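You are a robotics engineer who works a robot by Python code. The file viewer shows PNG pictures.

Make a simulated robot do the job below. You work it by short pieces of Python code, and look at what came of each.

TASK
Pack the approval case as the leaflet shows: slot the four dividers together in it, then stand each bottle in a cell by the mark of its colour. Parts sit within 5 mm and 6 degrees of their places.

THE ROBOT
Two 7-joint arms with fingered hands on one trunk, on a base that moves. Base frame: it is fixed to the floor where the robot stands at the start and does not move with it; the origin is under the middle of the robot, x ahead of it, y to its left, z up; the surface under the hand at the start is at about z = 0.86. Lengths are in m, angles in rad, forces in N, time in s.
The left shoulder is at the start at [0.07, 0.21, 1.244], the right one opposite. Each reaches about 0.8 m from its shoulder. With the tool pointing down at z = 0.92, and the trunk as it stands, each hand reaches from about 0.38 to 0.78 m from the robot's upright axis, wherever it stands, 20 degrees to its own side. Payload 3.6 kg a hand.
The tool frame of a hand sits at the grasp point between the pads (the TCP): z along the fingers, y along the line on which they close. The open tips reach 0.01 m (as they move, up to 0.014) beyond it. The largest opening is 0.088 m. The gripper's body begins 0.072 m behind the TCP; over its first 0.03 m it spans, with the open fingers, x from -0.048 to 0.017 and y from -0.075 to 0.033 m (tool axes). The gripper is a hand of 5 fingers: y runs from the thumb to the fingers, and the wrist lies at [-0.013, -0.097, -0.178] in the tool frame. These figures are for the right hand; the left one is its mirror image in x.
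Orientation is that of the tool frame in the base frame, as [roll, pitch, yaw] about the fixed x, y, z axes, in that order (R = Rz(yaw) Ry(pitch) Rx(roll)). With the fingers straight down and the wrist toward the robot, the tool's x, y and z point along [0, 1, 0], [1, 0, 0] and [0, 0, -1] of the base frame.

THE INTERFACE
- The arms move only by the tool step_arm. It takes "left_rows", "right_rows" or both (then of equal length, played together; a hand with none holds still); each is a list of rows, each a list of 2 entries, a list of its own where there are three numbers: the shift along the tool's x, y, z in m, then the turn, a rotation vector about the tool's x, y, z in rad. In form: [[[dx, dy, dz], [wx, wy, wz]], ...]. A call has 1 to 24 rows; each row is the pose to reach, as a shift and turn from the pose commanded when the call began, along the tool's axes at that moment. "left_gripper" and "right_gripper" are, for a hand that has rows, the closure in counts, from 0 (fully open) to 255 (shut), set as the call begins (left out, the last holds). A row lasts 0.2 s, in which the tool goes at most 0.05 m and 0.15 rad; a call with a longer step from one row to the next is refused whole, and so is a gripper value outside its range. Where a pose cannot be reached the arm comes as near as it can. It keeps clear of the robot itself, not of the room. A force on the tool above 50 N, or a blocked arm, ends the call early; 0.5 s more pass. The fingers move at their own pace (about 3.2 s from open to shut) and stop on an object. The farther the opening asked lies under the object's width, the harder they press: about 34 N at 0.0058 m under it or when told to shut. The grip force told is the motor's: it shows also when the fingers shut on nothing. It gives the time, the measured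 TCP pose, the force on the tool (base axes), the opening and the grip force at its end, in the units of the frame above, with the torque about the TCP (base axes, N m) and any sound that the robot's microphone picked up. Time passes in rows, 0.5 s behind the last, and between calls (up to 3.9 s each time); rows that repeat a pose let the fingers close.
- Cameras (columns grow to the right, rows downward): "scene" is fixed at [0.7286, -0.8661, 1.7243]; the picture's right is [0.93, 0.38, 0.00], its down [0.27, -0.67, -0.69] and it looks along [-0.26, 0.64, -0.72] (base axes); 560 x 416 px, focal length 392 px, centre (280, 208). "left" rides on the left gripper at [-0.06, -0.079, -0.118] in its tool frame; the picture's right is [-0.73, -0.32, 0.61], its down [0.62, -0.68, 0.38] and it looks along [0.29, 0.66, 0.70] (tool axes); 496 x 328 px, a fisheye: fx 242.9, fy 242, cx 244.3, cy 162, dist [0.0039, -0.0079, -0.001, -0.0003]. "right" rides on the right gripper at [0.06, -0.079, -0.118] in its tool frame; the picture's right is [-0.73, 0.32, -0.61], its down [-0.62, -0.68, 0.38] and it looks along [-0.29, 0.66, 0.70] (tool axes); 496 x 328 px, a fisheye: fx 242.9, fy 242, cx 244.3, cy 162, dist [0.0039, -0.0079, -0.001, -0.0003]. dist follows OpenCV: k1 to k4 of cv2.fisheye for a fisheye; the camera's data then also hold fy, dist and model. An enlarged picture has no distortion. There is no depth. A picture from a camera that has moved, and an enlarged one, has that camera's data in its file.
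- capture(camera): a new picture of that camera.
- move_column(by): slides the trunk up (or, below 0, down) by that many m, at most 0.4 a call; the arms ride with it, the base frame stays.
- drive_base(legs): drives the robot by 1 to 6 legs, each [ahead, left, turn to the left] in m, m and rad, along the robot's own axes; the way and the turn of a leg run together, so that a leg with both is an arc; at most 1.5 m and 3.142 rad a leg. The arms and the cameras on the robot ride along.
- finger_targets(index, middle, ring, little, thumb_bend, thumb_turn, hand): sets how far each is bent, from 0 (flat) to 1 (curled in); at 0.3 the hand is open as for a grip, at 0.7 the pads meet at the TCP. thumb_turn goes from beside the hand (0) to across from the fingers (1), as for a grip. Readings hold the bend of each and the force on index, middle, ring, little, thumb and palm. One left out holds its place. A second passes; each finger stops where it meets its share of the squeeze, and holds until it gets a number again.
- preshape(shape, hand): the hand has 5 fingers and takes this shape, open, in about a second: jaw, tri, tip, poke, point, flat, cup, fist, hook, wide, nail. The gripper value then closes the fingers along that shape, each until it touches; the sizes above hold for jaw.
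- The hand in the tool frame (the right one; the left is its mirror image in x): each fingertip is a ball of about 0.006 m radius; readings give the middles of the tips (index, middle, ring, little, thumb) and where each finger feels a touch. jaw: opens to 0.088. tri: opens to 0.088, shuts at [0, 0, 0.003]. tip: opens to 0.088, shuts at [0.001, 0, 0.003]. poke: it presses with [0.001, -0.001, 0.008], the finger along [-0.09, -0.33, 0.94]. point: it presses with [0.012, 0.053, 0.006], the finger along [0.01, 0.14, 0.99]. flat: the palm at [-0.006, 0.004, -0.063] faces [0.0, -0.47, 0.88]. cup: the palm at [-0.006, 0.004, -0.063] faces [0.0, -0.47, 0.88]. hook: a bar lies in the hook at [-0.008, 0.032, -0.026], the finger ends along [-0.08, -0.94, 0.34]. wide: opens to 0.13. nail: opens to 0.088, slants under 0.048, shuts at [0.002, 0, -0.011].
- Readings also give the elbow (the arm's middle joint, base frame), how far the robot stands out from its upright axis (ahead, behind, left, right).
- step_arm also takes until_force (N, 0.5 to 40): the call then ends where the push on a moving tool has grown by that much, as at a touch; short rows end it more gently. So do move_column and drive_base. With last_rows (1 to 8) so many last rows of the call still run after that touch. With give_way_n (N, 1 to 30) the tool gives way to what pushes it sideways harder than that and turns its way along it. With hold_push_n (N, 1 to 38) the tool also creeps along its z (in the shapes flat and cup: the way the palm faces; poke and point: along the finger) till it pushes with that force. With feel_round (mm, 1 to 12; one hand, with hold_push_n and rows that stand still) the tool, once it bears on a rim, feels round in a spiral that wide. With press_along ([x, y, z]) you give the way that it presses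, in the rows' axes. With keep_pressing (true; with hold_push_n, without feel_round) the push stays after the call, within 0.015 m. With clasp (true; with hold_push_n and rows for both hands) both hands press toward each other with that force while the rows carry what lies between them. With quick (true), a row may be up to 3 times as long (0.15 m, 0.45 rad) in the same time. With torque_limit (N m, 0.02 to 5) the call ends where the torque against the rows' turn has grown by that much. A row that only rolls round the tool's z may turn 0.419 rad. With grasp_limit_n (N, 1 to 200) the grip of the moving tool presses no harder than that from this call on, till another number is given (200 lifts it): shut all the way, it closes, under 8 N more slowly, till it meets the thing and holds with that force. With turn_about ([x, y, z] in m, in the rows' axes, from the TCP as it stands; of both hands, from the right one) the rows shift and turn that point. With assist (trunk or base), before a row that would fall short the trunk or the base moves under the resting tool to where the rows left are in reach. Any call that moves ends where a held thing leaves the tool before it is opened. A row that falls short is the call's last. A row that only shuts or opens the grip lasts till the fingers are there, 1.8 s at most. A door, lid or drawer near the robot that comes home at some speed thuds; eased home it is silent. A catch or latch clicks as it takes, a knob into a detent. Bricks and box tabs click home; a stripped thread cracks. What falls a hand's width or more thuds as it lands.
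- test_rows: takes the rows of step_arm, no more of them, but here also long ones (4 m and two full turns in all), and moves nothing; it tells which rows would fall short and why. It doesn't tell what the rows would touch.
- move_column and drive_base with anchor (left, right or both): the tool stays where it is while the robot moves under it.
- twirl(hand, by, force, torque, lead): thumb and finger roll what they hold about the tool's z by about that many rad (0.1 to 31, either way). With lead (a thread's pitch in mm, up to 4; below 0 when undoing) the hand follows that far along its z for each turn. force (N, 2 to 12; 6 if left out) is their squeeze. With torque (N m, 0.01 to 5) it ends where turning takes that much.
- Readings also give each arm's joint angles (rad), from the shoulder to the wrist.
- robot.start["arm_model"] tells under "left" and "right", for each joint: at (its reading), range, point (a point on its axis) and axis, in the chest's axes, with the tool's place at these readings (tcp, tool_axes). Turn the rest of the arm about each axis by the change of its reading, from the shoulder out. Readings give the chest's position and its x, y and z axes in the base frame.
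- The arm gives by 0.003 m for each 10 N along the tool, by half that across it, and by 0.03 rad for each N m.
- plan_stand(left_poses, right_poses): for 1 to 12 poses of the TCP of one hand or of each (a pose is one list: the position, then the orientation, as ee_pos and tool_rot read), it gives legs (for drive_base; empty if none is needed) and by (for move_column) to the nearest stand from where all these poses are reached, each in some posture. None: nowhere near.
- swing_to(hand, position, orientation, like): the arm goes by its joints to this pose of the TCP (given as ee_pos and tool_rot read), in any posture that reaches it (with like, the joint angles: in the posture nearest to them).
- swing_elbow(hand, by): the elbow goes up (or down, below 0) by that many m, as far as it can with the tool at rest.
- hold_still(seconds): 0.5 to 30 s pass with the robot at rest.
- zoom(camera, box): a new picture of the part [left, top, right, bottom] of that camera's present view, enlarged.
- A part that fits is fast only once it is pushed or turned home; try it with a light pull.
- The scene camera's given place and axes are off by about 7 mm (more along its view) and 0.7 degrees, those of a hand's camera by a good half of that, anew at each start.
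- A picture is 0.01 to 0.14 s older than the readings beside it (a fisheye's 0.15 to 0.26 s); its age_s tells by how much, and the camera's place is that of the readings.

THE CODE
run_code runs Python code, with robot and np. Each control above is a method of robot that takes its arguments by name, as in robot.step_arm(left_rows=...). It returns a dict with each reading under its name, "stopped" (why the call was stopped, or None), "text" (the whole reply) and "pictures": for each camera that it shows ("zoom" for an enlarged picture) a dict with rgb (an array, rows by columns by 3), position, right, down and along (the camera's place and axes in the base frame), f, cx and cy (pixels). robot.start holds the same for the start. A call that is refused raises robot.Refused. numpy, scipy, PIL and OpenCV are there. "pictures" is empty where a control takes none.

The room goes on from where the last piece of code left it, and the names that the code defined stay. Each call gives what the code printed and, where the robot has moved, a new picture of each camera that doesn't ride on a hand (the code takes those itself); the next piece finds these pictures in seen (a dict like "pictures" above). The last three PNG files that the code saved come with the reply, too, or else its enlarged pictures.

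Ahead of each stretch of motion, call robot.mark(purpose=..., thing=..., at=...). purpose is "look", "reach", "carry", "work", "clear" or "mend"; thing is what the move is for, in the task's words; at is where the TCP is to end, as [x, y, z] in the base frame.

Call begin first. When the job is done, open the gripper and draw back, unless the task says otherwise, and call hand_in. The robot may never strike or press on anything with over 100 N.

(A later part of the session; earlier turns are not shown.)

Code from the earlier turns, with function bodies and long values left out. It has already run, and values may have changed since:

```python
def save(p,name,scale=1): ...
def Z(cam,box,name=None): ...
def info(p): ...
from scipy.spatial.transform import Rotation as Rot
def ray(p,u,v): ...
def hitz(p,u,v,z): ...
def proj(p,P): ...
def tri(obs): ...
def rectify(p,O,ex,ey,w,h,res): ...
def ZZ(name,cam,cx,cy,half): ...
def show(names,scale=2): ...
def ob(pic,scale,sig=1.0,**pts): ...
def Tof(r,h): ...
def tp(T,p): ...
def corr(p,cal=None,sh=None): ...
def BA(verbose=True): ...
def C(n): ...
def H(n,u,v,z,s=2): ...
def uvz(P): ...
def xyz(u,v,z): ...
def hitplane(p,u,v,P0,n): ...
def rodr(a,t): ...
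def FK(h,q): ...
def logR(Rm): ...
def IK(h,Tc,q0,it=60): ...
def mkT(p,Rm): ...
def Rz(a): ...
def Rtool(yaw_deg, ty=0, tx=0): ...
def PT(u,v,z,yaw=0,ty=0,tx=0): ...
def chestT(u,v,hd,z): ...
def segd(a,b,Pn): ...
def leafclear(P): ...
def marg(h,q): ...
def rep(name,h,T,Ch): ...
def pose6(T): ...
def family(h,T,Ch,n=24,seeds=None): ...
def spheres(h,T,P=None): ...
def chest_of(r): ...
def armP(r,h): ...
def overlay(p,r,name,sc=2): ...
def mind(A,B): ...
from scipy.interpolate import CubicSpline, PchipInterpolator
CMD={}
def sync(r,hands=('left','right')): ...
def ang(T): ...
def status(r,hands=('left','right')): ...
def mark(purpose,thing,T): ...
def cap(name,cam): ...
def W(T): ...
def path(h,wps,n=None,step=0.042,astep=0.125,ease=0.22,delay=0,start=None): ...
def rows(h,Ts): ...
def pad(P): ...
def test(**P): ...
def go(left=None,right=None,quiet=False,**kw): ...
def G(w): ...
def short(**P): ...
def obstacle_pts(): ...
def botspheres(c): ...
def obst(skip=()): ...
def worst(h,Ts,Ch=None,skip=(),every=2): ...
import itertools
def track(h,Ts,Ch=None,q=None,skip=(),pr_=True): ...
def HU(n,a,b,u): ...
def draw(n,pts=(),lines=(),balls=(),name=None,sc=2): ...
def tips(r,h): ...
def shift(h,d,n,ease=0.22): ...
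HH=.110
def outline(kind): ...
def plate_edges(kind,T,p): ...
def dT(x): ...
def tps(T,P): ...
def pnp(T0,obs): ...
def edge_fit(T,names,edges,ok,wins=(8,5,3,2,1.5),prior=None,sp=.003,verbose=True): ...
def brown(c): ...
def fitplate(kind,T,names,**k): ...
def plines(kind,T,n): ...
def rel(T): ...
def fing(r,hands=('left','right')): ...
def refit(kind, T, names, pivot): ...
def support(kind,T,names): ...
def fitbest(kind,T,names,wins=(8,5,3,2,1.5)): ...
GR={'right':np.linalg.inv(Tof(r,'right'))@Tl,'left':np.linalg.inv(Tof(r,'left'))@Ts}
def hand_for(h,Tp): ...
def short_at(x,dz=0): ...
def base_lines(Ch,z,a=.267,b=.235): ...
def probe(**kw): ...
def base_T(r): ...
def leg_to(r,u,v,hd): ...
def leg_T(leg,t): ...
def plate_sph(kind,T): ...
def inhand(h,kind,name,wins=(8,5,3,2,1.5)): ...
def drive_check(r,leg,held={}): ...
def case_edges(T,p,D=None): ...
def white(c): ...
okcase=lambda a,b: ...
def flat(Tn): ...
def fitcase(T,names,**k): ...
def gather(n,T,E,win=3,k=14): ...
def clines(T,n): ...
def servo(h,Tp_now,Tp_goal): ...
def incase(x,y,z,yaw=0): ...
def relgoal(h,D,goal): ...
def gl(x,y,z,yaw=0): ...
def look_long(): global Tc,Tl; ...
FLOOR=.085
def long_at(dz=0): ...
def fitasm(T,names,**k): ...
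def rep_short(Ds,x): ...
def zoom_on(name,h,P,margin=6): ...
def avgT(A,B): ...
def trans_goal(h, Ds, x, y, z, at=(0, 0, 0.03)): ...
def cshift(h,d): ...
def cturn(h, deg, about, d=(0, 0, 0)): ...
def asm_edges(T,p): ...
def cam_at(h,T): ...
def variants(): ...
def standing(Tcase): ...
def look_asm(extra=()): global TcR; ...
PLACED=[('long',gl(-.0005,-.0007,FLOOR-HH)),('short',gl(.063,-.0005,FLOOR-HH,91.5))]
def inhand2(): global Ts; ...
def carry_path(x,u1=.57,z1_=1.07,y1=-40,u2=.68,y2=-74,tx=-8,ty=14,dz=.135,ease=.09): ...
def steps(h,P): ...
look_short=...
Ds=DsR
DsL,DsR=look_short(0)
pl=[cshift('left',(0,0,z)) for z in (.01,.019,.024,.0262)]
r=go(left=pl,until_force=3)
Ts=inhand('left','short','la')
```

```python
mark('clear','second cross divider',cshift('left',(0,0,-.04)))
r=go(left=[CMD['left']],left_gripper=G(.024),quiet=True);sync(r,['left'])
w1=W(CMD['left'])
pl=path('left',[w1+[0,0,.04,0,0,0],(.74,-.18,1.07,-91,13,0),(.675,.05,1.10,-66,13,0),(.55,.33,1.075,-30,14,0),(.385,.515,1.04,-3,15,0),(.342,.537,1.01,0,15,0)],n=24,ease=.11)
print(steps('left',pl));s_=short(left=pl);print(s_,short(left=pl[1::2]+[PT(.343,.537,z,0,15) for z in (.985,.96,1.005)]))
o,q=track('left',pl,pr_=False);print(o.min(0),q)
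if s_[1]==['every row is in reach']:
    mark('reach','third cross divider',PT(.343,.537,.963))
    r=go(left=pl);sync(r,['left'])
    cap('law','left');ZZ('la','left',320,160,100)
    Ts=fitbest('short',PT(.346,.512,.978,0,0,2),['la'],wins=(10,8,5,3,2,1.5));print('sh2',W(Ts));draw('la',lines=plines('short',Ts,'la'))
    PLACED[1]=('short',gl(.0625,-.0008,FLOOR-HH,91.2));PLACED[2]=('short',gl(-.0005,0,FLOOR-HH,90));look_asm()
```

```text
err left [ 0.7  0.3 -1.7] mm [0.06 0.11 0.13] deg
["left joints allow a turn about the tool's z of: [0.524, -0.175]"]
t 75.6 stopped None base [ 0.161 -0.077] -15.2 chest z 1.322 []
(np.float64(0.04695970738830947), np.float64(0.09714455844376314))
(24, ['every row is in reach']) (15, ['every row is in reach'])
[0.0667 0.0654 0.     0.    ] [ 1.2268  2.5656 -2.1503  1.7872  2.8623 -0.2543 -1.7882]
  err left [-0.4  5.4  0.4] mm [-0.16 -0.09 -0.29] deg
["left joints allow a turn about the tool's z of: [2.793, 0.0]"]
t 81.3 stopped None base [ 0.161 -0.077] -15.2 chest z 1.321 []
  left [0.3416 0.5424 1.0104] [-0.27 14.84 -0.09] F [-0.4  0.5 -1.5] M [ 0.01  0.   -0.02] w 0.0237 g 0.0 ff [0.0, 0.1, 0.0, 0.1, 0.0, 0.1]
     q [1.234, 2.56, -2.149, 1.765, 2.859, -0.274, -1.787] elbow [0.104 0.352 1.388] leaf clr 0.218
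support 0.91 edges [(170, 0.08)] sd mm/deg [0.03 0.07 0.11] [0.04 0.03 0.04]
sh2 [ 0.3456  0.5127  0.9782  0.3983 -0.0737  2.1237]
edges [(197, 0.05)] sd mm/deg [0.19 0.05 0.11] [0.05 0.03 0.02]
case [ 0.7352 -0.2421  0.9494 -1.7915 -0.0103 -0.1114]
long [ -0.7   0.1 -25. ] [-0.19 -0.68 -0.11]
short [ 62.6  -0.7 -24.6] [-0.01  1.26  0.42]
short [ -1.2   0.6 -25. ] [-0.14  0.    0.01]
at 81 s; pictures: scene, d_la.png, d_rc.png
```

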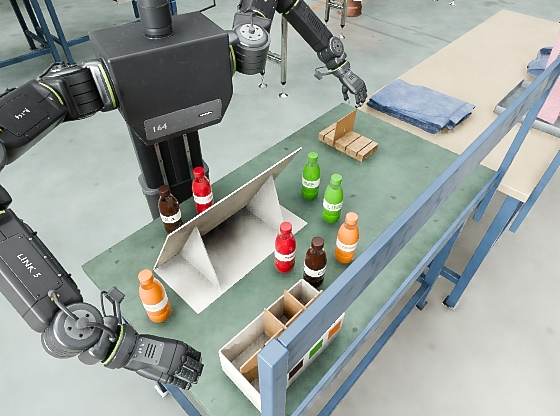

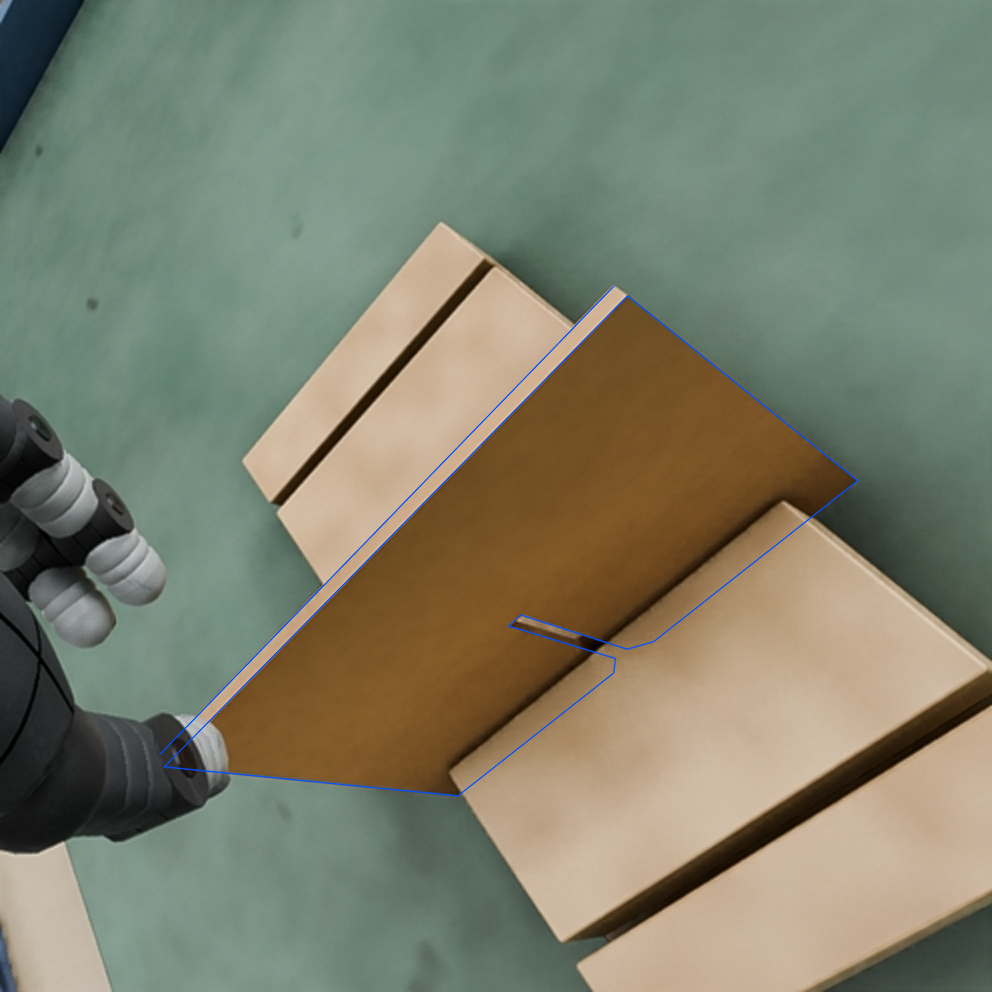

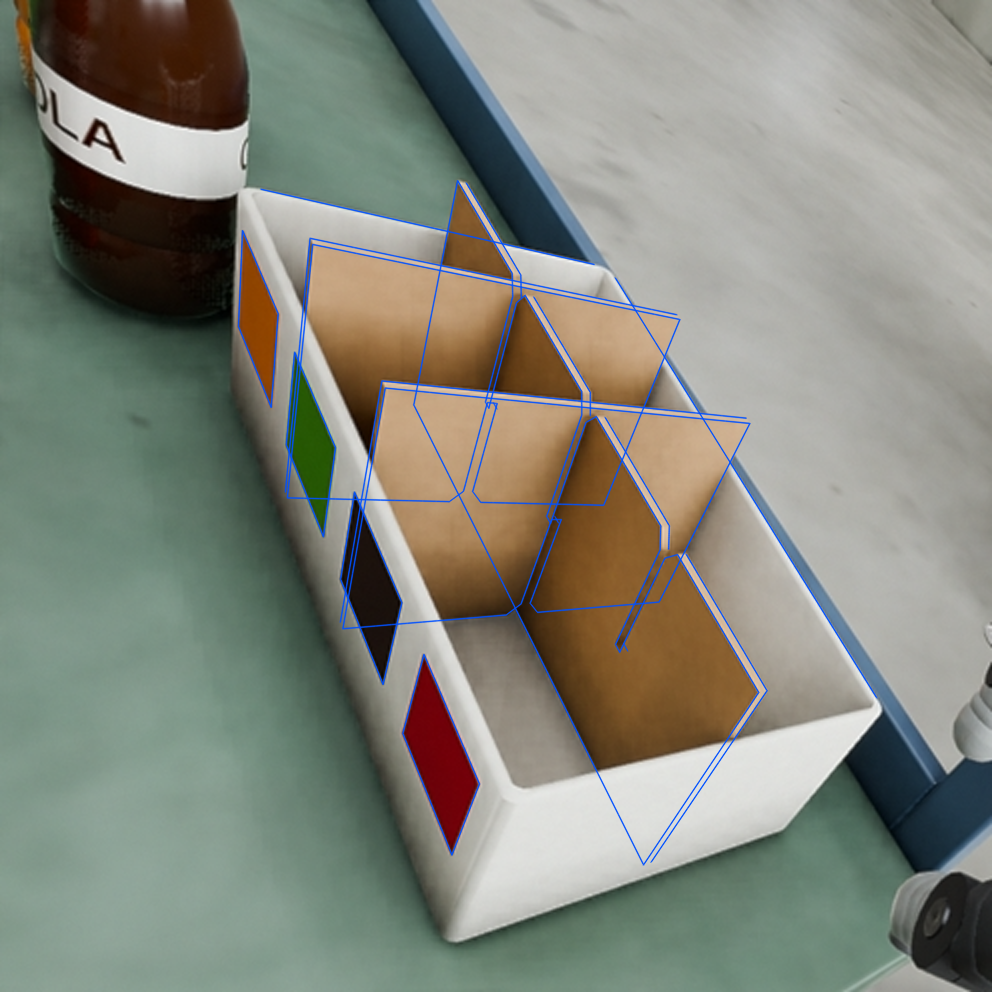

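```python
Tg=PT(.3425,.5375,.9625,0,15)
pl=path('left',[W(Tg)],n=4);print(short(left=pl+[PT(.3425,.5375,1.0,0,15)]))
r=go(left=pl);sync(r,['left'])
r=robot.finger_targets(index=0.710,middle=0.694,ring=0.675,little=0.65,thumb_bend=0.712,hand='left');status(r,['left']);fing(r,['left']);sync(r,['left'])
if r['left_finger forces'][4]>2:
    GR['left']=np.linalg.inv(Tof(r,'left'))@PT(.343,.5127,.978)
    mark('carry','third cross divider into its slot',hand_for('left',short_at(-.063)))
    r=go(left=shift('left',[0,0,.037],4));sync(r,['left']);fing(r,['left'])
    inhand2()
```

```text
(5, ['every row is in reach'])
  err left [ 2.3 -3.3  0.3] mm [ 0.24  0.31 -0.24] deg
["left joints allow a turn about the tool's z of: [2.967, -0.873]"]
t 83.7 stopped None base [ 0.161 -0.077] -15.2 chest z 1.3255 []
  left [0.3448 0.5342 0.9628] [-0.32 15.24  0.32] F [-0.5 -0.4 -0.3] M [-0.    0.03  0.  ] w 0.0237 g 0.0 ff [0.1, 0.1, 0.0, 0.0, 0.1, 0.0]
     q [1.428, 2.55, -2.257, 1.716, 2.557, -0.229, -1.606] elbow [0.096 0.355 1.342] leaf clr 0.223
t 85.1 stopped None base [ 0.161 -0.077] -15.2 chest z 1.3255 []
  left [0.3443 0.5343 0.9626] [-0.1  15.18  0.38] F [ 0.6 -0.2  0.6] M [ 0.01 -0.04  0.05] w 0.0 g 5.2 ff [5.0, 0.0, 0.0, 0.0, 5.1, 0.1]
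     q [1.428, 2.55, -2.257, 1.714, 2.557, -0.229, -1.606] elbow [0.096 0.353 1.342] leaf clr 0.223
left bend [0.71, 0.69, 0.66, 0.65, 0.7, 1.0] ff [5.0, 0.0, 0.0, 0.0, 5.1, 0.1] 
  tips [[-0.005, 0.0039, 0.0035], [0.0105, 0.0076, 0.0028], [0.0237, 0.0102, -0.0002], [0.0357, 0.0132, -0.009], [0.0002, -0.007, 0.0027]] 
  touch [[-0.0046, 0.001, 0.0024], None, None, None, [-0.0003, -0.0023, 0.003]]
  err left [-0.1 -0.2  0.7] mm [ 0.06 -0.11 -0.14] deg
["left joints allow a turn about the tool's z of: [2.967, 0.0]"]
t 86.5 stopped None base [ 0.161 -0.077] -15.2 chest z 1.3221 []
  left [0.3442 0.5341 1.0003] [-0.21 15.24  0.26] F [-0.1 -0.2  0. ] M [0.   0.   0.01] w 0.0 g 5.6 ff [4.6, 0.7, 0.5, 0.0, 5.8, 0.0]
     q [1.25, 2.559, -2.166, 1.794, 2.81, -0.23, -1.752] elbow [0.1   0.352 1.383] leaf clr 0.220
left bend [0.71, 0.68, 0.66, 0.65, 0.7, 1.0] ff [4.6, 0.7, 0.5, 0.0, 5.8, 0.0] 
  tips [[-0.0054, 0.0049, 0.0027], [0.0105, 0.0076, 0.0028], [0.0237, 0.0102, -0.0002], [0.0357, 0.0132, -0.009], [0.0011, -0.0057, 0.0027]] 
  touch [[-0.0043, 0.0008, 0.0019], [0.0106, 0.0035, 0.0036], [0.023, 0.0053, 0.0001], None, [0.0002, -0.0011, 0.0015]]
support 0.86
edges [(212, 0.15)] sd mm/deg [0.03 0.07 0.1 ] [0.03 0.02 0.03]
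support 0.87 edges [(212, 0.14)] sd mm/deg [0.03 0.08 0.1 ] [0.03 0.02 0.03]
left in hand [-15.15  -0.34 -22.08 -16.25   8.97   2.62] change [-0.01 -0.02 -0.01 -0.    0.01 -0.  ]
[ 0.3438  0.5137  1.0176 -9.1075 -1.0367  2.7161]
at 87 s; pictures: scene, d_la.png
```

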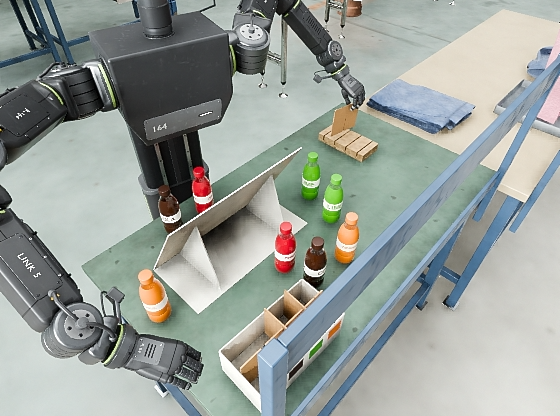

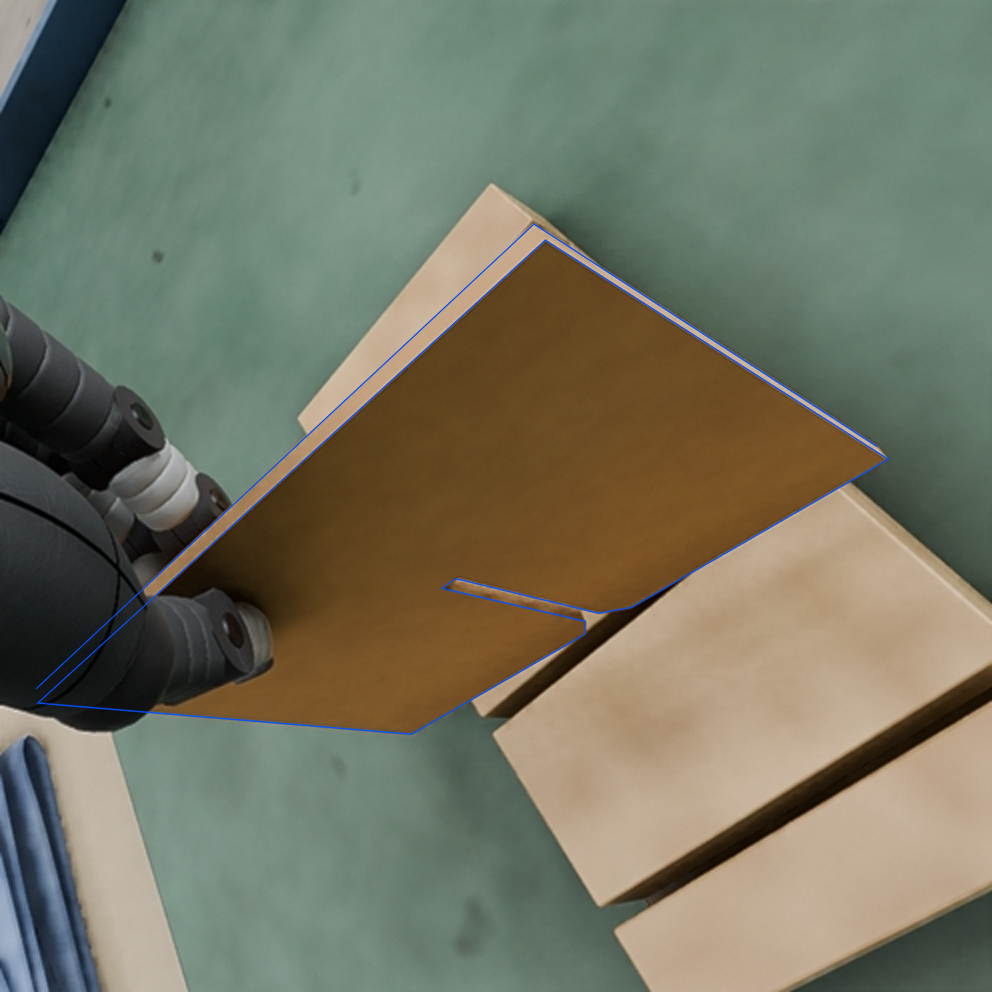

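```python
best=None
for key in itertools.product((.55,.58),(1.06,),(-35,-42),(.66,),(-62,-72),(-8,-4),(15,)):
    pl=carry_path(-.063,*key);o,q=track('left',pl+[hand_for('left',short_at(-.063,z)) for z in (.09,.06,.03,0)],pr_=False);stp=steps('left',pl)
    print(key,o.min(0).round(3),o[:,2].max().round(3),np.round(stp,3))
    if o[:,2].max()<.002 and stp[0]<.0498 and stp[1]<.149 and (best is None or o[:,1].min()>best[0]): best=(o[:,1].min(),pl,key)
pl=best[1];s_=short(left=pl);print(best[2],s_,min(mind(plate_sph('short',T@GR['left']),obst()) for T in pl))
print(short(left=pl[1::2]+[hand_for('left',short_at(-.063,z)) for z in (.09,.06,.03,0,-.004)]))
if s_[1]==['every row is in reach'] and best[0]>.035:
    r=go(left=pl);sync(r,['left']);fing(r,['left'])
    DsL,DsR=look_short(-.063)
```

```text
(0.55, 1.06, -35, 0.66, -62, -8, 15) [0.068 0.111 0.    0.   ] 0.213 [0.048 0.135]
(0.55, 1.06, -35, 0.66, -62, -4, 15) [0.068 0.111 0.    0.   ] 0.213 [0.048 0.125]
(0.55, 1.06, -35, 0.66, -72, -8, 15) [0.068 0.111 0.    0.   ] 0.213 [0.048 0.143]
(0.55, 1.06, -35, 0.66, -72, -4, 15) [0.068 0.111 0.    0.   ] 0.213 [0.048 0.143]
(0.55, 1.06, -42, 0.66, -62, -8, 15) [0.068 0.111 0.    0.   ] 0.213 [0.049 0.154]
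(0.55, 1.06, -42, 0.66, -62, -4, 15) [0.068 0.111 0.    0.   ] 0.213 [0.048 0.149]
(0.55, 1.06, -42, 0.66, -72, -8, 15) [ 0.068 -0.011  0.     0.023] 0.0 [0.048 0.154]
(0.55, 1.06, -42, 0.66, -72, -4, 15) [0.068 0.111 0.    0.   ] 0.213 [0.048 0.149]
(0.58, 1.06, -35, 0.66, -62, -8, 15) [0.068 0.111 0.    0.   ] 0.213 [0.049 0.121]
(0.58, 1.06, -35, 0.66, -62, -4, 15) [0.068 0.111 0.    0.   ] 0.213 [0.049 0.115]
(0.58, 1.06, -35, 0.66, -72, -8, 15) [0.068 0.112 0.    0.   ] 0.213 [0.049 0.146]
(0.58, 1.06, -35, 0.66, -72, -4, 15) [0.068 0.112 0.    0.   ] 0.213 [0.049 0.146]
(0.58, 1.06, -42, 0.66, -62, -8, 15) [0.068 0.111 0.    0.   ] 0.213 [0.049 0.151]
(0.58, 1.06, -42, 0.66, -62, -4, 15) [0.068 0.111 0.    0.   ] 0.213 [0.049 0.143]
(0.58, 1.06, -42, 0.66, -72, -8, 15) [ 0.068 -0.01   0.     0.022] 0.0 [0.049 0.148]
(0.58, 1.06, -42, 0.66, -72, -4, 15) [0.068 0.111 0.    0.   ] 0.213 [0.049 0.141]
(0.58, 1.06, -42, 0.66, -72, -8, 15) (24, ['every row is in reach']) 0.04124276278606677
(17, ['every row is in reach'])
at 87 s; pictures: scene
```

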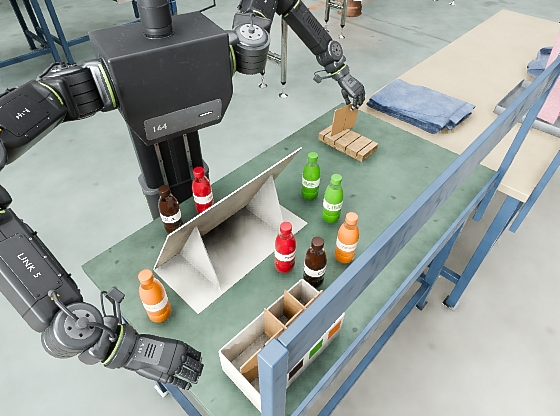

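```python
def carry2(x,y0,tx0,u1,z1_,y1,u2,y2,tx,n=None):
    w=W(hand_for('left',short_at(x,.135)));a=W(CMD['left'])
    return path('left',[a+[.09,-.015,.012,y0,0,tx0],(u1,.38,z1_,y1,15,tx),(u2,.19,1.165,y2,15,tx),(.73,-.06,1.17,w[3]+1,w[4],w[5]),w+[0,.025,.03,0,0,0],w],n=n,step=.049,astep=.147,ease=.09)
res=[]
for key in itertools.product((-8,-16),(-4,-10),(.56,),(1.05,),(-42,-52),(.66,),(-72,-80),(-10,-18)):
    pl=carry2(-.063,*key);o,q=track('left',pl+[hand_for('left',short_at(-.063,z)) for z in (.09,.06,.03,0)],pr_=False)
    cl=min(mind(plate_sph('short',T@GR['left']),obst()) for T in pl);low=min(plate_sph('short',T@GR['left'])[:,2].min() for T in pl)
    res.append((key,len(pl),o.min(0).round(3),float(o[:,2].max().round(3)),round(float(cl),3),round(float(low),3)))
for a in sorted([a for a in res if a[3]<.002],key=lambda a:-a[2][1])[:16]:print(a)
```

```text
((-8, -10, 0.56, 1.05, -52, 0.66, -80, -18), 26, array([0.068, 0.043, 0.   , 0.013]), 0.0, 0.04, 0.908)
((-16, -10, 0.56, 1.05, -52, 0.66, -80, -18), 25, array([0.069, 0.042, 0.   , 0.012]), 0.0, 0.041, 0.908)
((-8, -4, 0.56, 1.05, -52, 0.66, -80, -18), 26, array([0.068, 0.041, 0.   , 0.024]), 0.0, 0.04, 0.908)
((-16, -4, 0.56, 1.05, -52, 0.66, -80, -18), 25, array([0.069, 0.04 , 0.   , 0.025]), 0.0, 0.041, 0.908)
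((-8, -10, 0.56, 1.05, -42, 0.66, -80, -18), 25, array([0.068, 0.037, 0.   , 0.014]), 0.0, 0.04, 0.908)
((-16, -10, 0.56, 1.05, -42, 0.66, -80, -18), 25, array([0.069, 0.037, 0.   , 0.011]), 0.0, 0.04, 0.908)
((-8, -4, 0.56, 1.05, -42, 0.66, -80, -18), 25, array([0.069, 0.036, 0.   , 0.027]), 0.0, 0.04, 0.908)
((-16, -4, 0.56, 1.05, -42, 0.66, -80, -18), 25, array([0.068, 0.035, 0.   , 0.025]), 0.0, 0.039, 0.908)
((-8, -10, 0.56, 1.05, -52, 0.66, -72, -18), 26, array([0.068, 0.032, 0.   , 0.013]), 0.0, 0.035, 0.908)
((-16, -10, 0.56, 1.05, -52, 0.66, -72, -18), 25, array([0.069, 0.032, 0.   , 0.012]), 0.0, 0.035, 0.908)
((-8, -4, 0.56, 1.05, -52, 0.66, -72, -18), 26, array([0.068, 0.03 , 0.   , 0.025]), 0.0, 0.035, 0.908)
((-16, -4, 0.56, 1.05, -52, 0.66, -72, -18), 25, array([0.069, 0.029, 0.   , 0.025]), 0.0, 0.035, 0.908)
((-8, -10, 0.56, 1.05, -42, 0.66, -72, -18), 25, array([0.068, 0.026, 0.   , 0.014]), 0.0, 0.036, 0.908)
((-16, -10, 0.56, 1.05, -42, 0.66, -72, -18), 25, array([0.068, 0.025, 0.   , 0.011]), 0.0, 0.035, 0.908)
((-8, -4, 0.56, 1.05, -42, 0.66, -72, -18), 25, array([0.069, 0.024, 0.   , 0.027]), 0.0, 0.035, 0.908)
((-16, -4, 0.56, 1.05, -42, 0.66, -72, -18), 24, array([0.069, 0.023, 0.   , 0.027]), 0.0, 0.034, 0.908)
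at 87 s; pictures: none, as the robot has not moved
```

```python
pl=carry2(-.063,-16,-4,.56,1.05,-52,.66,-80,-18)[:24]
s_=short(left=pl);print(s_,steps('left',pl),W(pl[-1]))
if s_[1]==['every row is in reach']:
    r=go(left=pl);sync(r,['left']);fing(r,['left'])
    DsL,DsR=look_short(-.063)
    o,q=track('left',[hand_for('left',short_at(-.063,z)) for z in (.09,.06,.03,0)])
```

```text
(24, ['every row is in reach']) (np.float64(0.048284882229168165), np.float64(0.15930848185837465)) [  0.7544  -0.2976   1.1011 -82.2659  15.8245  -2.6928]
Traceback (most recent call last):
  File "code76", line 5, in <module>
    r=go(left=pl);sync(r,['left']);fing(r,['left'])
  File "code20", line 29, in go
    r=robot.step_arm(**{h+'_rows':rows(h,v) for h,v in P.items()},**kw)
Refused: row 3 steps farther than a row can; nothing moved
at 87 s; pictures: scene
```

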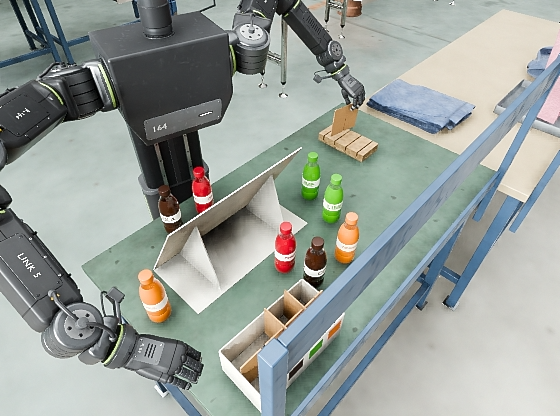

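```python
def path(h,wps,n=None,step=0.042,astep=0.125,ease=0.22,delay=0,start=None):
    w=np.array([W(CMD[h] if start is None else start)]+[np.r_[x,np.zeros(6-len(x))] for x in wps],float)
    def dist(a):
        Rr=Rot.from_euler('ZYX',a[:,3:]*[-1,1,1],degrees=True);an=(Rr[:-1].inv()*Rr[1:]).magnitude()
        return np.maximum(np.linalg.norm(np.diff(a[:,:3],axis=0),axis=1)/step,an/astep)+1e-9
    s=np.r_[0,np.cumsum(dist(w))];f=PchipInterpolator(s,w)
    ss=np.linspace(0,s[-1],600);D=f(ss);a=np.r_[0,np.cumsum(dist(D))]
    if n is None: n=max(2,int(np.ceil(a[-1]/(1-ease))))+delay
    m=n-delay;t=np.arange(1,m+1)/m
    pr=np.where(t<ease,t*t/(2*ease),np.where(t>1-ease,1-ease-(1-t)**2/(2*ease),t-ease/2))/(1-ease) if ease>0 else t
    return [PT(*w[0])]*delay+[PT(*x) for x in f(np.interp(pr*a[-1],a,ss))]
pl=carry2(-.063,-16,-4,.56,1.05,-52,.66,-80,-18);print(len(pl));pl=pl[:24]
s_=short(left=pl);print(s_,steps('left',pl),W(pl[-1]));o,q=track('left',pl,pr_=False);print(o.min(0),q)
if s_[1]==['every row is in reach']:
    r=go(left=pl);sync(r,['left']);fing(r,['left'])
    DsL,DsR=look_short(-.063)
    o,q=track('left',[hand_for('left',short_at(-.063,z)) for z in (.09,.06,.03,0)])
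```

```text
26
(24, ['every row is in reach']) (np.float64(0.04736875904603547), np.float64(0.14209839845668548)) [  0.7544  -0.2776   1.1227 -82.2659  15.8245  -2.6928]
[0.0684 0.0949 0.     0.024 ] [ 1.4448  0.281  -1.4675  1.2827  1.3187 -0.8741 -0.2442]
  err left [-0.1  1.   6. ] mm [-0.06 -0.23  0.21] deg
["left joints allow a turn about the tool's z of: [0.873, -2.094]"]
t 92.2 stopped None base [ 0.161 -0.077] -15.2 chest z 1.3205 []
  left [ 0.7543 -0.2766  1.1287] [-82.03  16.04  -2.78] F [ 0.2 -0.9 -0.4] M [ 0.   -0.03  0.01] w 0.0 g 5.4 ff [4.6, 0.6, 0.6, 0.0, 5.7, 0.0]
     q [1.604, 0.309, -1.693, 1.34, 1.454, -0.744, -0.168] elbow [0.589 0.095 1.329] leaf clr 0.139
left bend [0.71, 0.68, 0.66, 0.65, 0.7, 1.0] ff [4.6, 0.6, 0.6, 0.0, 5.7, 0.0] 
  tips [[-0.0042, 0.0042, 0.002], [0.0105, 0.0076, 0.0028], [0.0241, 0.0106, 0.0], [0.0357, 0.0132, -0.009], [0.0011, -0.0057, 0.0027]] 
  touch [[-0.0048, 0.0006, 0.0019], [0.0112, 0.0028, 0.004], [0.0236, 0.0068, 0.0012], None, [-0.0002, -0.0024, 0.0019]]
support 0.89 edges [(225, 0.09)] sd mm/deg [0.03 0.07 0.1 ] [0.03 0.02 0.03]
left in hand [-15.3   -3.18 -20.53 -16.4    9.96   1.84] change [-0.16 -2.78  1.65 -0.1   1.   -0.81]
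 left cam: case [ 0.738  -0.2435  0.9488 -2.0026 -0.518   0.0018]
   top [ -33.7   -3.3 -194.9] mouth [-34.3  -3.1 -84.9] slot end [ -34.    -3.2 -140.9] corners [array([-33.5, -64.6, -84.8]), array([-35.2,  58.4, -85. ])] ang [ 0.12  0.77 -0.34]
edges [(177, 0.06)] sd mm/deg [0.2  0.05 0.11] [0.05 0.03 0.03]
case [ 0.7356 -0.2426  0.9502 -1.9612 -0.0013 -0.0311]
long [ -1.6   0.  -25. ] [-1.24  0.1  -0.28]
short [ 67.9   1.4 -20.3] [-0.    3.23 -0.18]
short [ -0.8   0.7 -24.7] [-0.12 -0.02 -0.04]
edges [(171, 0.08)] sd mm/deg [0.06 0.14 0.07] [0.08 0.04 0.05]
 right cam:
   top [ -31.7   -2.7 -194.7] mouth [-33.2  -2.8 -84.7] slot end [ -32.4   -2.7 -140.7] corners [array([-32.3, -64.3, -84.8]), array([-34.1,  58.7, -84.6])] ang [-0.08  0.83 -0.82]
 slot [-64.6  -0.1 -26.4] [-65.8   0.2  29.6]
0 [  0.75  -0.31   1.05 -81.49  16.08  -1.88] hand 0.081 arm 0.097 e 0.000 m 0.56 [0.58 0.05 1.28] [ 1.5  0.2 -1.7  1.1  1.4 -0.6 -0.2]
1 [  0.75  -0.31   1.02 -81.49  16.08  -1.88] hand 0.081 arm 0.094 e 0.000 m 0.54 [0.58 0.04 1.27] [ 1.4  0.1 -1.8  1.1  1.4 -0.6 -0.2]
2 [  0.75  -0.31   0.99 -81.49  16.08  -1.88] hand 0.081 arm 0.081 e 0.000 m 0.51 [0.58 0.04 1.25] [ 1.4  0.1 -1.8  1.   1.4 -0.5 -0.2]
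3 [  0.75  -0.31   0.96 -81.49  16.08  -1.88] hand 0.081 arm 0.064 e 0.000 m 0.48 [0.57 0.03 1.23] [ 1.3  0.1 -1.8  0.9  1.4 -0.5 -0.3]
at 92 s; pictures: scene, d_lb.png, d_rc.png, d_rb.png
```

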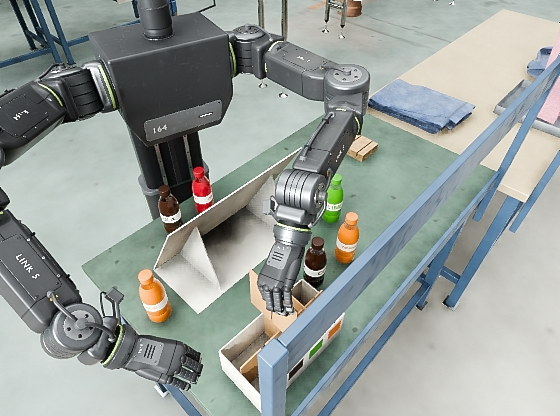

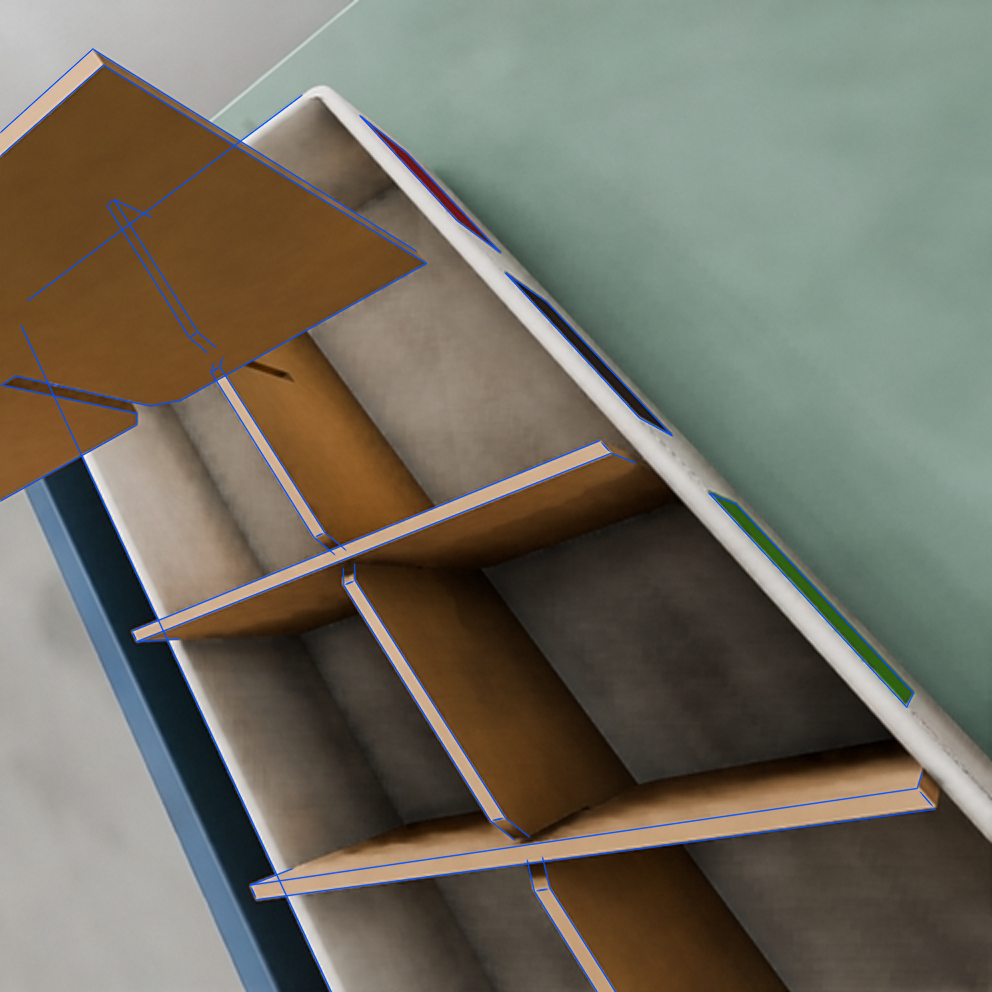

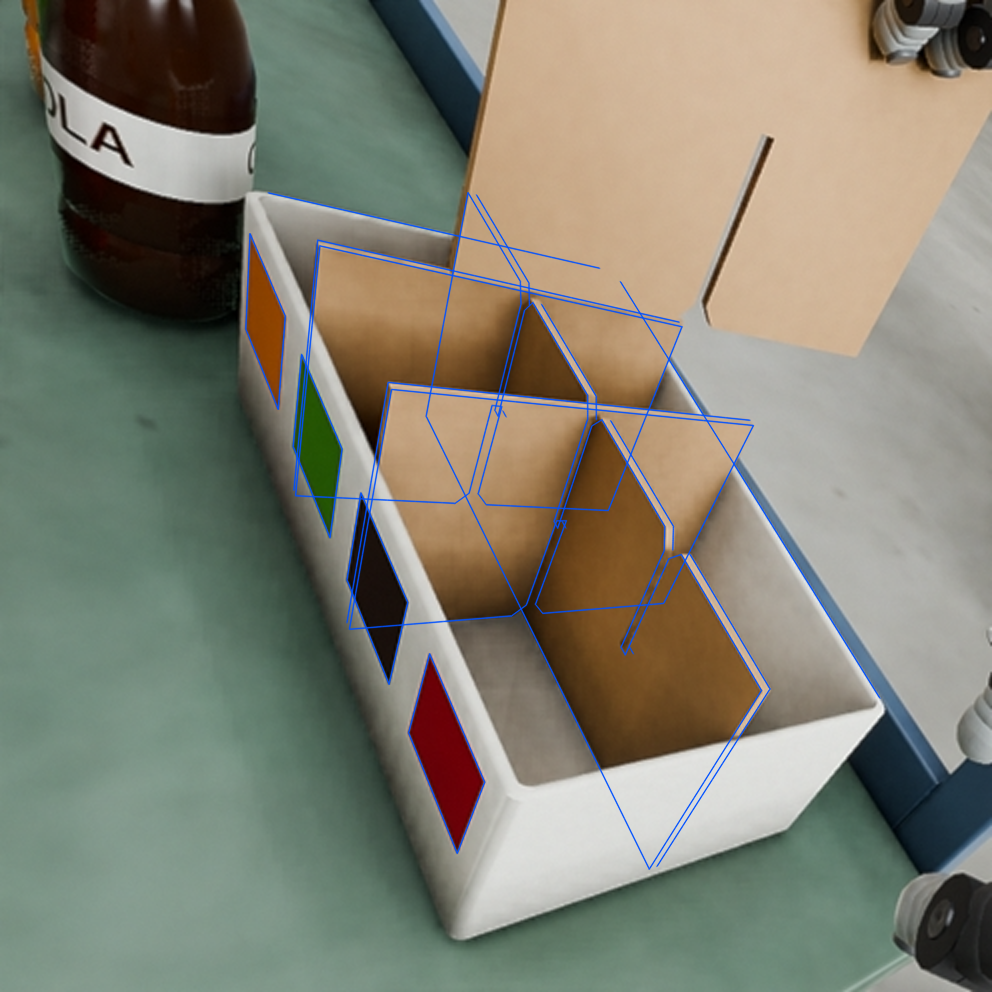

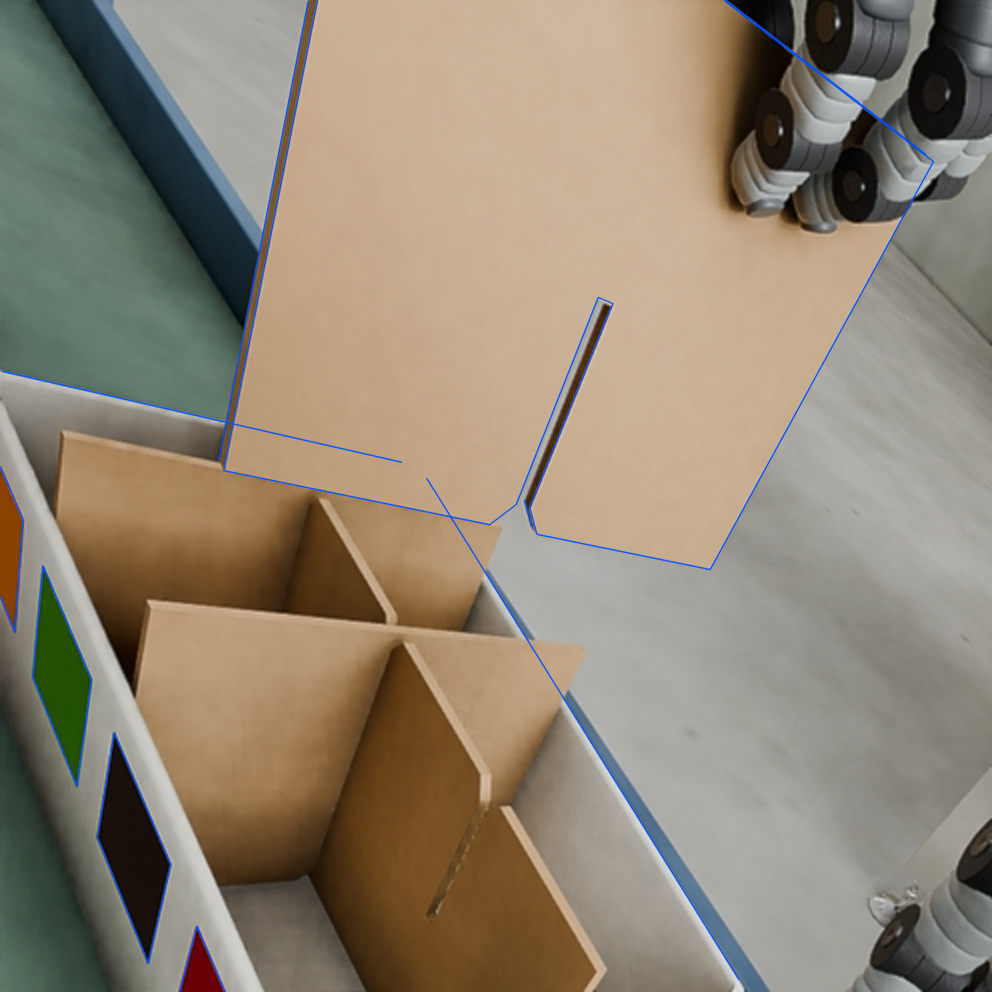

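```python
import inspect
PLACED=[('long',gl(-.0006,.0001,FLOOR-HH,-.7)),('short',gl(.0626,-.0007,FLOOR-HH,91.3)),('short',gl(-.001,.0005,FLOOR-HH,90))]
print(HH,FLOOR)
```

```text
0.11 0.085
at 92 s; pictures: none, as the robot has not moved
```

```python
Ds=avgT(DsL,DsR)
print((tp(Ds,(0,0,HH))*1000).round(1))
pl=[relgoal('left',Ds,gl(x,.0005,-HH+z,90)) for x,z in ((-.040,-.082),(-.053,-.072),(-.061,-.058),(-.0636,-.047),(-.0636,-.041))]
print(steps('left',pl)); o,q=track('left',pl); print(short(left=pl))
```

```text
[-33.8  -3.  -84.8]
(np.float64(0.01640121946685689), np.float64(0.017209453124595767))
0 [  0.76  -0.28   1.13 -81.4   16.13  -2.19] hand 0.067 arm 0.094 e 0.000 m 0.66 [0.59 0.08 1.32] [ 1.6  0.3 -1.7  1.3  1.5 -0.8 -0.2]
1 [  0.76  -0.3    1.12 -81.4   16.13  -2.19] hand 0.070 arm 0.095 e 0.000 m 0.62 [0.59 0.07 1.32] [ 1.6  0.2 -1.7  1.2  1.5 -0.7 -0.2]
2 [  0.76  -0.3    1.1  -81.4   16.13  -2.19] hand 0.076 arm 0.095 e 0.000 m 0.59 [0.59 0.06 1.31] [ 1.6  0.2 -1.7  1.2  1.4 -0.7 -0.2]
3 [  0.76  -0.31   1.09 -81.4   16.13  -2.19] hand 0.078 arm 0.095 e 0.000 m 0.57 [0.59 0.05 1.3 ] [ 1.5  0.2 -1.7  1.2  1.4 -0.7 -0.2]
4 [  0.76  -0.31   1.08 -81.4   16.13  -2.19] hand 0.079 arm 0.096 e 0.000 m 0.57 [0.59 0.05 1.3 ] [ 1.5  0.2 -1.7  1.2  1.4 -0.7 -0.2]
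(5, ['every row is in reach'])
at 92 s; pictures: scene
```

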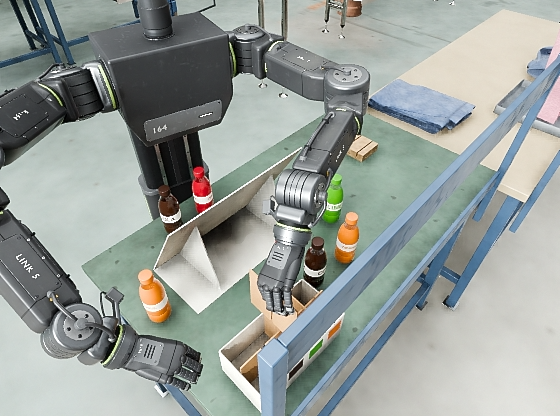

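```python
mark('carry','third cross divider',relgoal('left',Ds,gl(-.0636,.0005,-HH+FLOOR,90)))
r=go(left=pl);sync(r,['left'])
_PL=list(PLACED)
DsL,DsR=look_short(-.063)
PLACED[:]=_PL
```

```text
err left [ 2.1  0.1 -3.2] mm [ 0.14 -0.01 -0.36] deg
["left joints allow a turn about the tool's z of: [0.698, -1.92]"]
t 94.6 stopped None base [ 0.161 -0.077] -15.2 chest z 1.3219 []
  left [ 0.7589 -0.307   1.0817] [-81.8   16.16  -2.04] F [-0.1 -0.2 -0.1] M [ 0.   -0.01  0.01] w 0.0 g 5.4 ff [4.5, 0.6, 0.6, 0.0, 5.7, 0.0]
     q [1.515, 0.187, -1.705, 1.175, 1.414, -0.696, -0.195] elbow [0.583 0.053 1.303] leaf clr 0.122
support 0.90 edges [(226, 0.09)] sd mm/deg [0.03 0.07 0.1 ] [0.03 0.02 0.03]
left in hand [-15.11  -4.36 -20.35 -16.49   9.98   1.86] change [ 0.02 -1.19  0.16 -0.09  0.02  0.01]
 left cam: case [ 0.7364 -0.242   0.9486 -1.9117 -0.2126  0.2539]
   top [ -63.2    3.2 -148.1] mouth [-63.1   3.7 -38.1] slot end [-63.2   3.5 -94.1] corners [array([-62.6, -57.8, -37.8]), array([-63.5,  65.2, -38.4])] ang [0.27 0.44 0.09]
edges [(155, 0.06)] sd mm/deg [0.21 0.05 0.13] [0.05 0.03 0.03]
case [ 0.7355 -0.2427  0.9505 -1.9616  0.0233 -0.0775]
long [ -0.6   0.  -25. ] [-0.3  -0.64 -0.15]
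short [ 61.7  -0.8 -25. ] [ 1.12  3.07 -0.97]
short [ -0.    0.4 -25. ] [ 0.01 -1.37 -0.51]
edges [(199, 0.06)] sd mm/deg [0.07 0.13 0.06] [0.05 0.02 0.03]
 right cam:
   top [ -61.9    3.7 -148.1] mouth [-62.5   3.9 -38.1] slot end [-62.2   3.8 -94.1] corners [array([-62.1, -57.6, -38. ]), array([-63. ,  65.4, -38.2])] ang [ 0.12  0.41 -0.34]
 slot [-63.6   0.7 -25.3] [-63.9   0.9  30.7]
at 95 s; pictures: scene, d_lb.png, d_rc.png, d_rb.png
```

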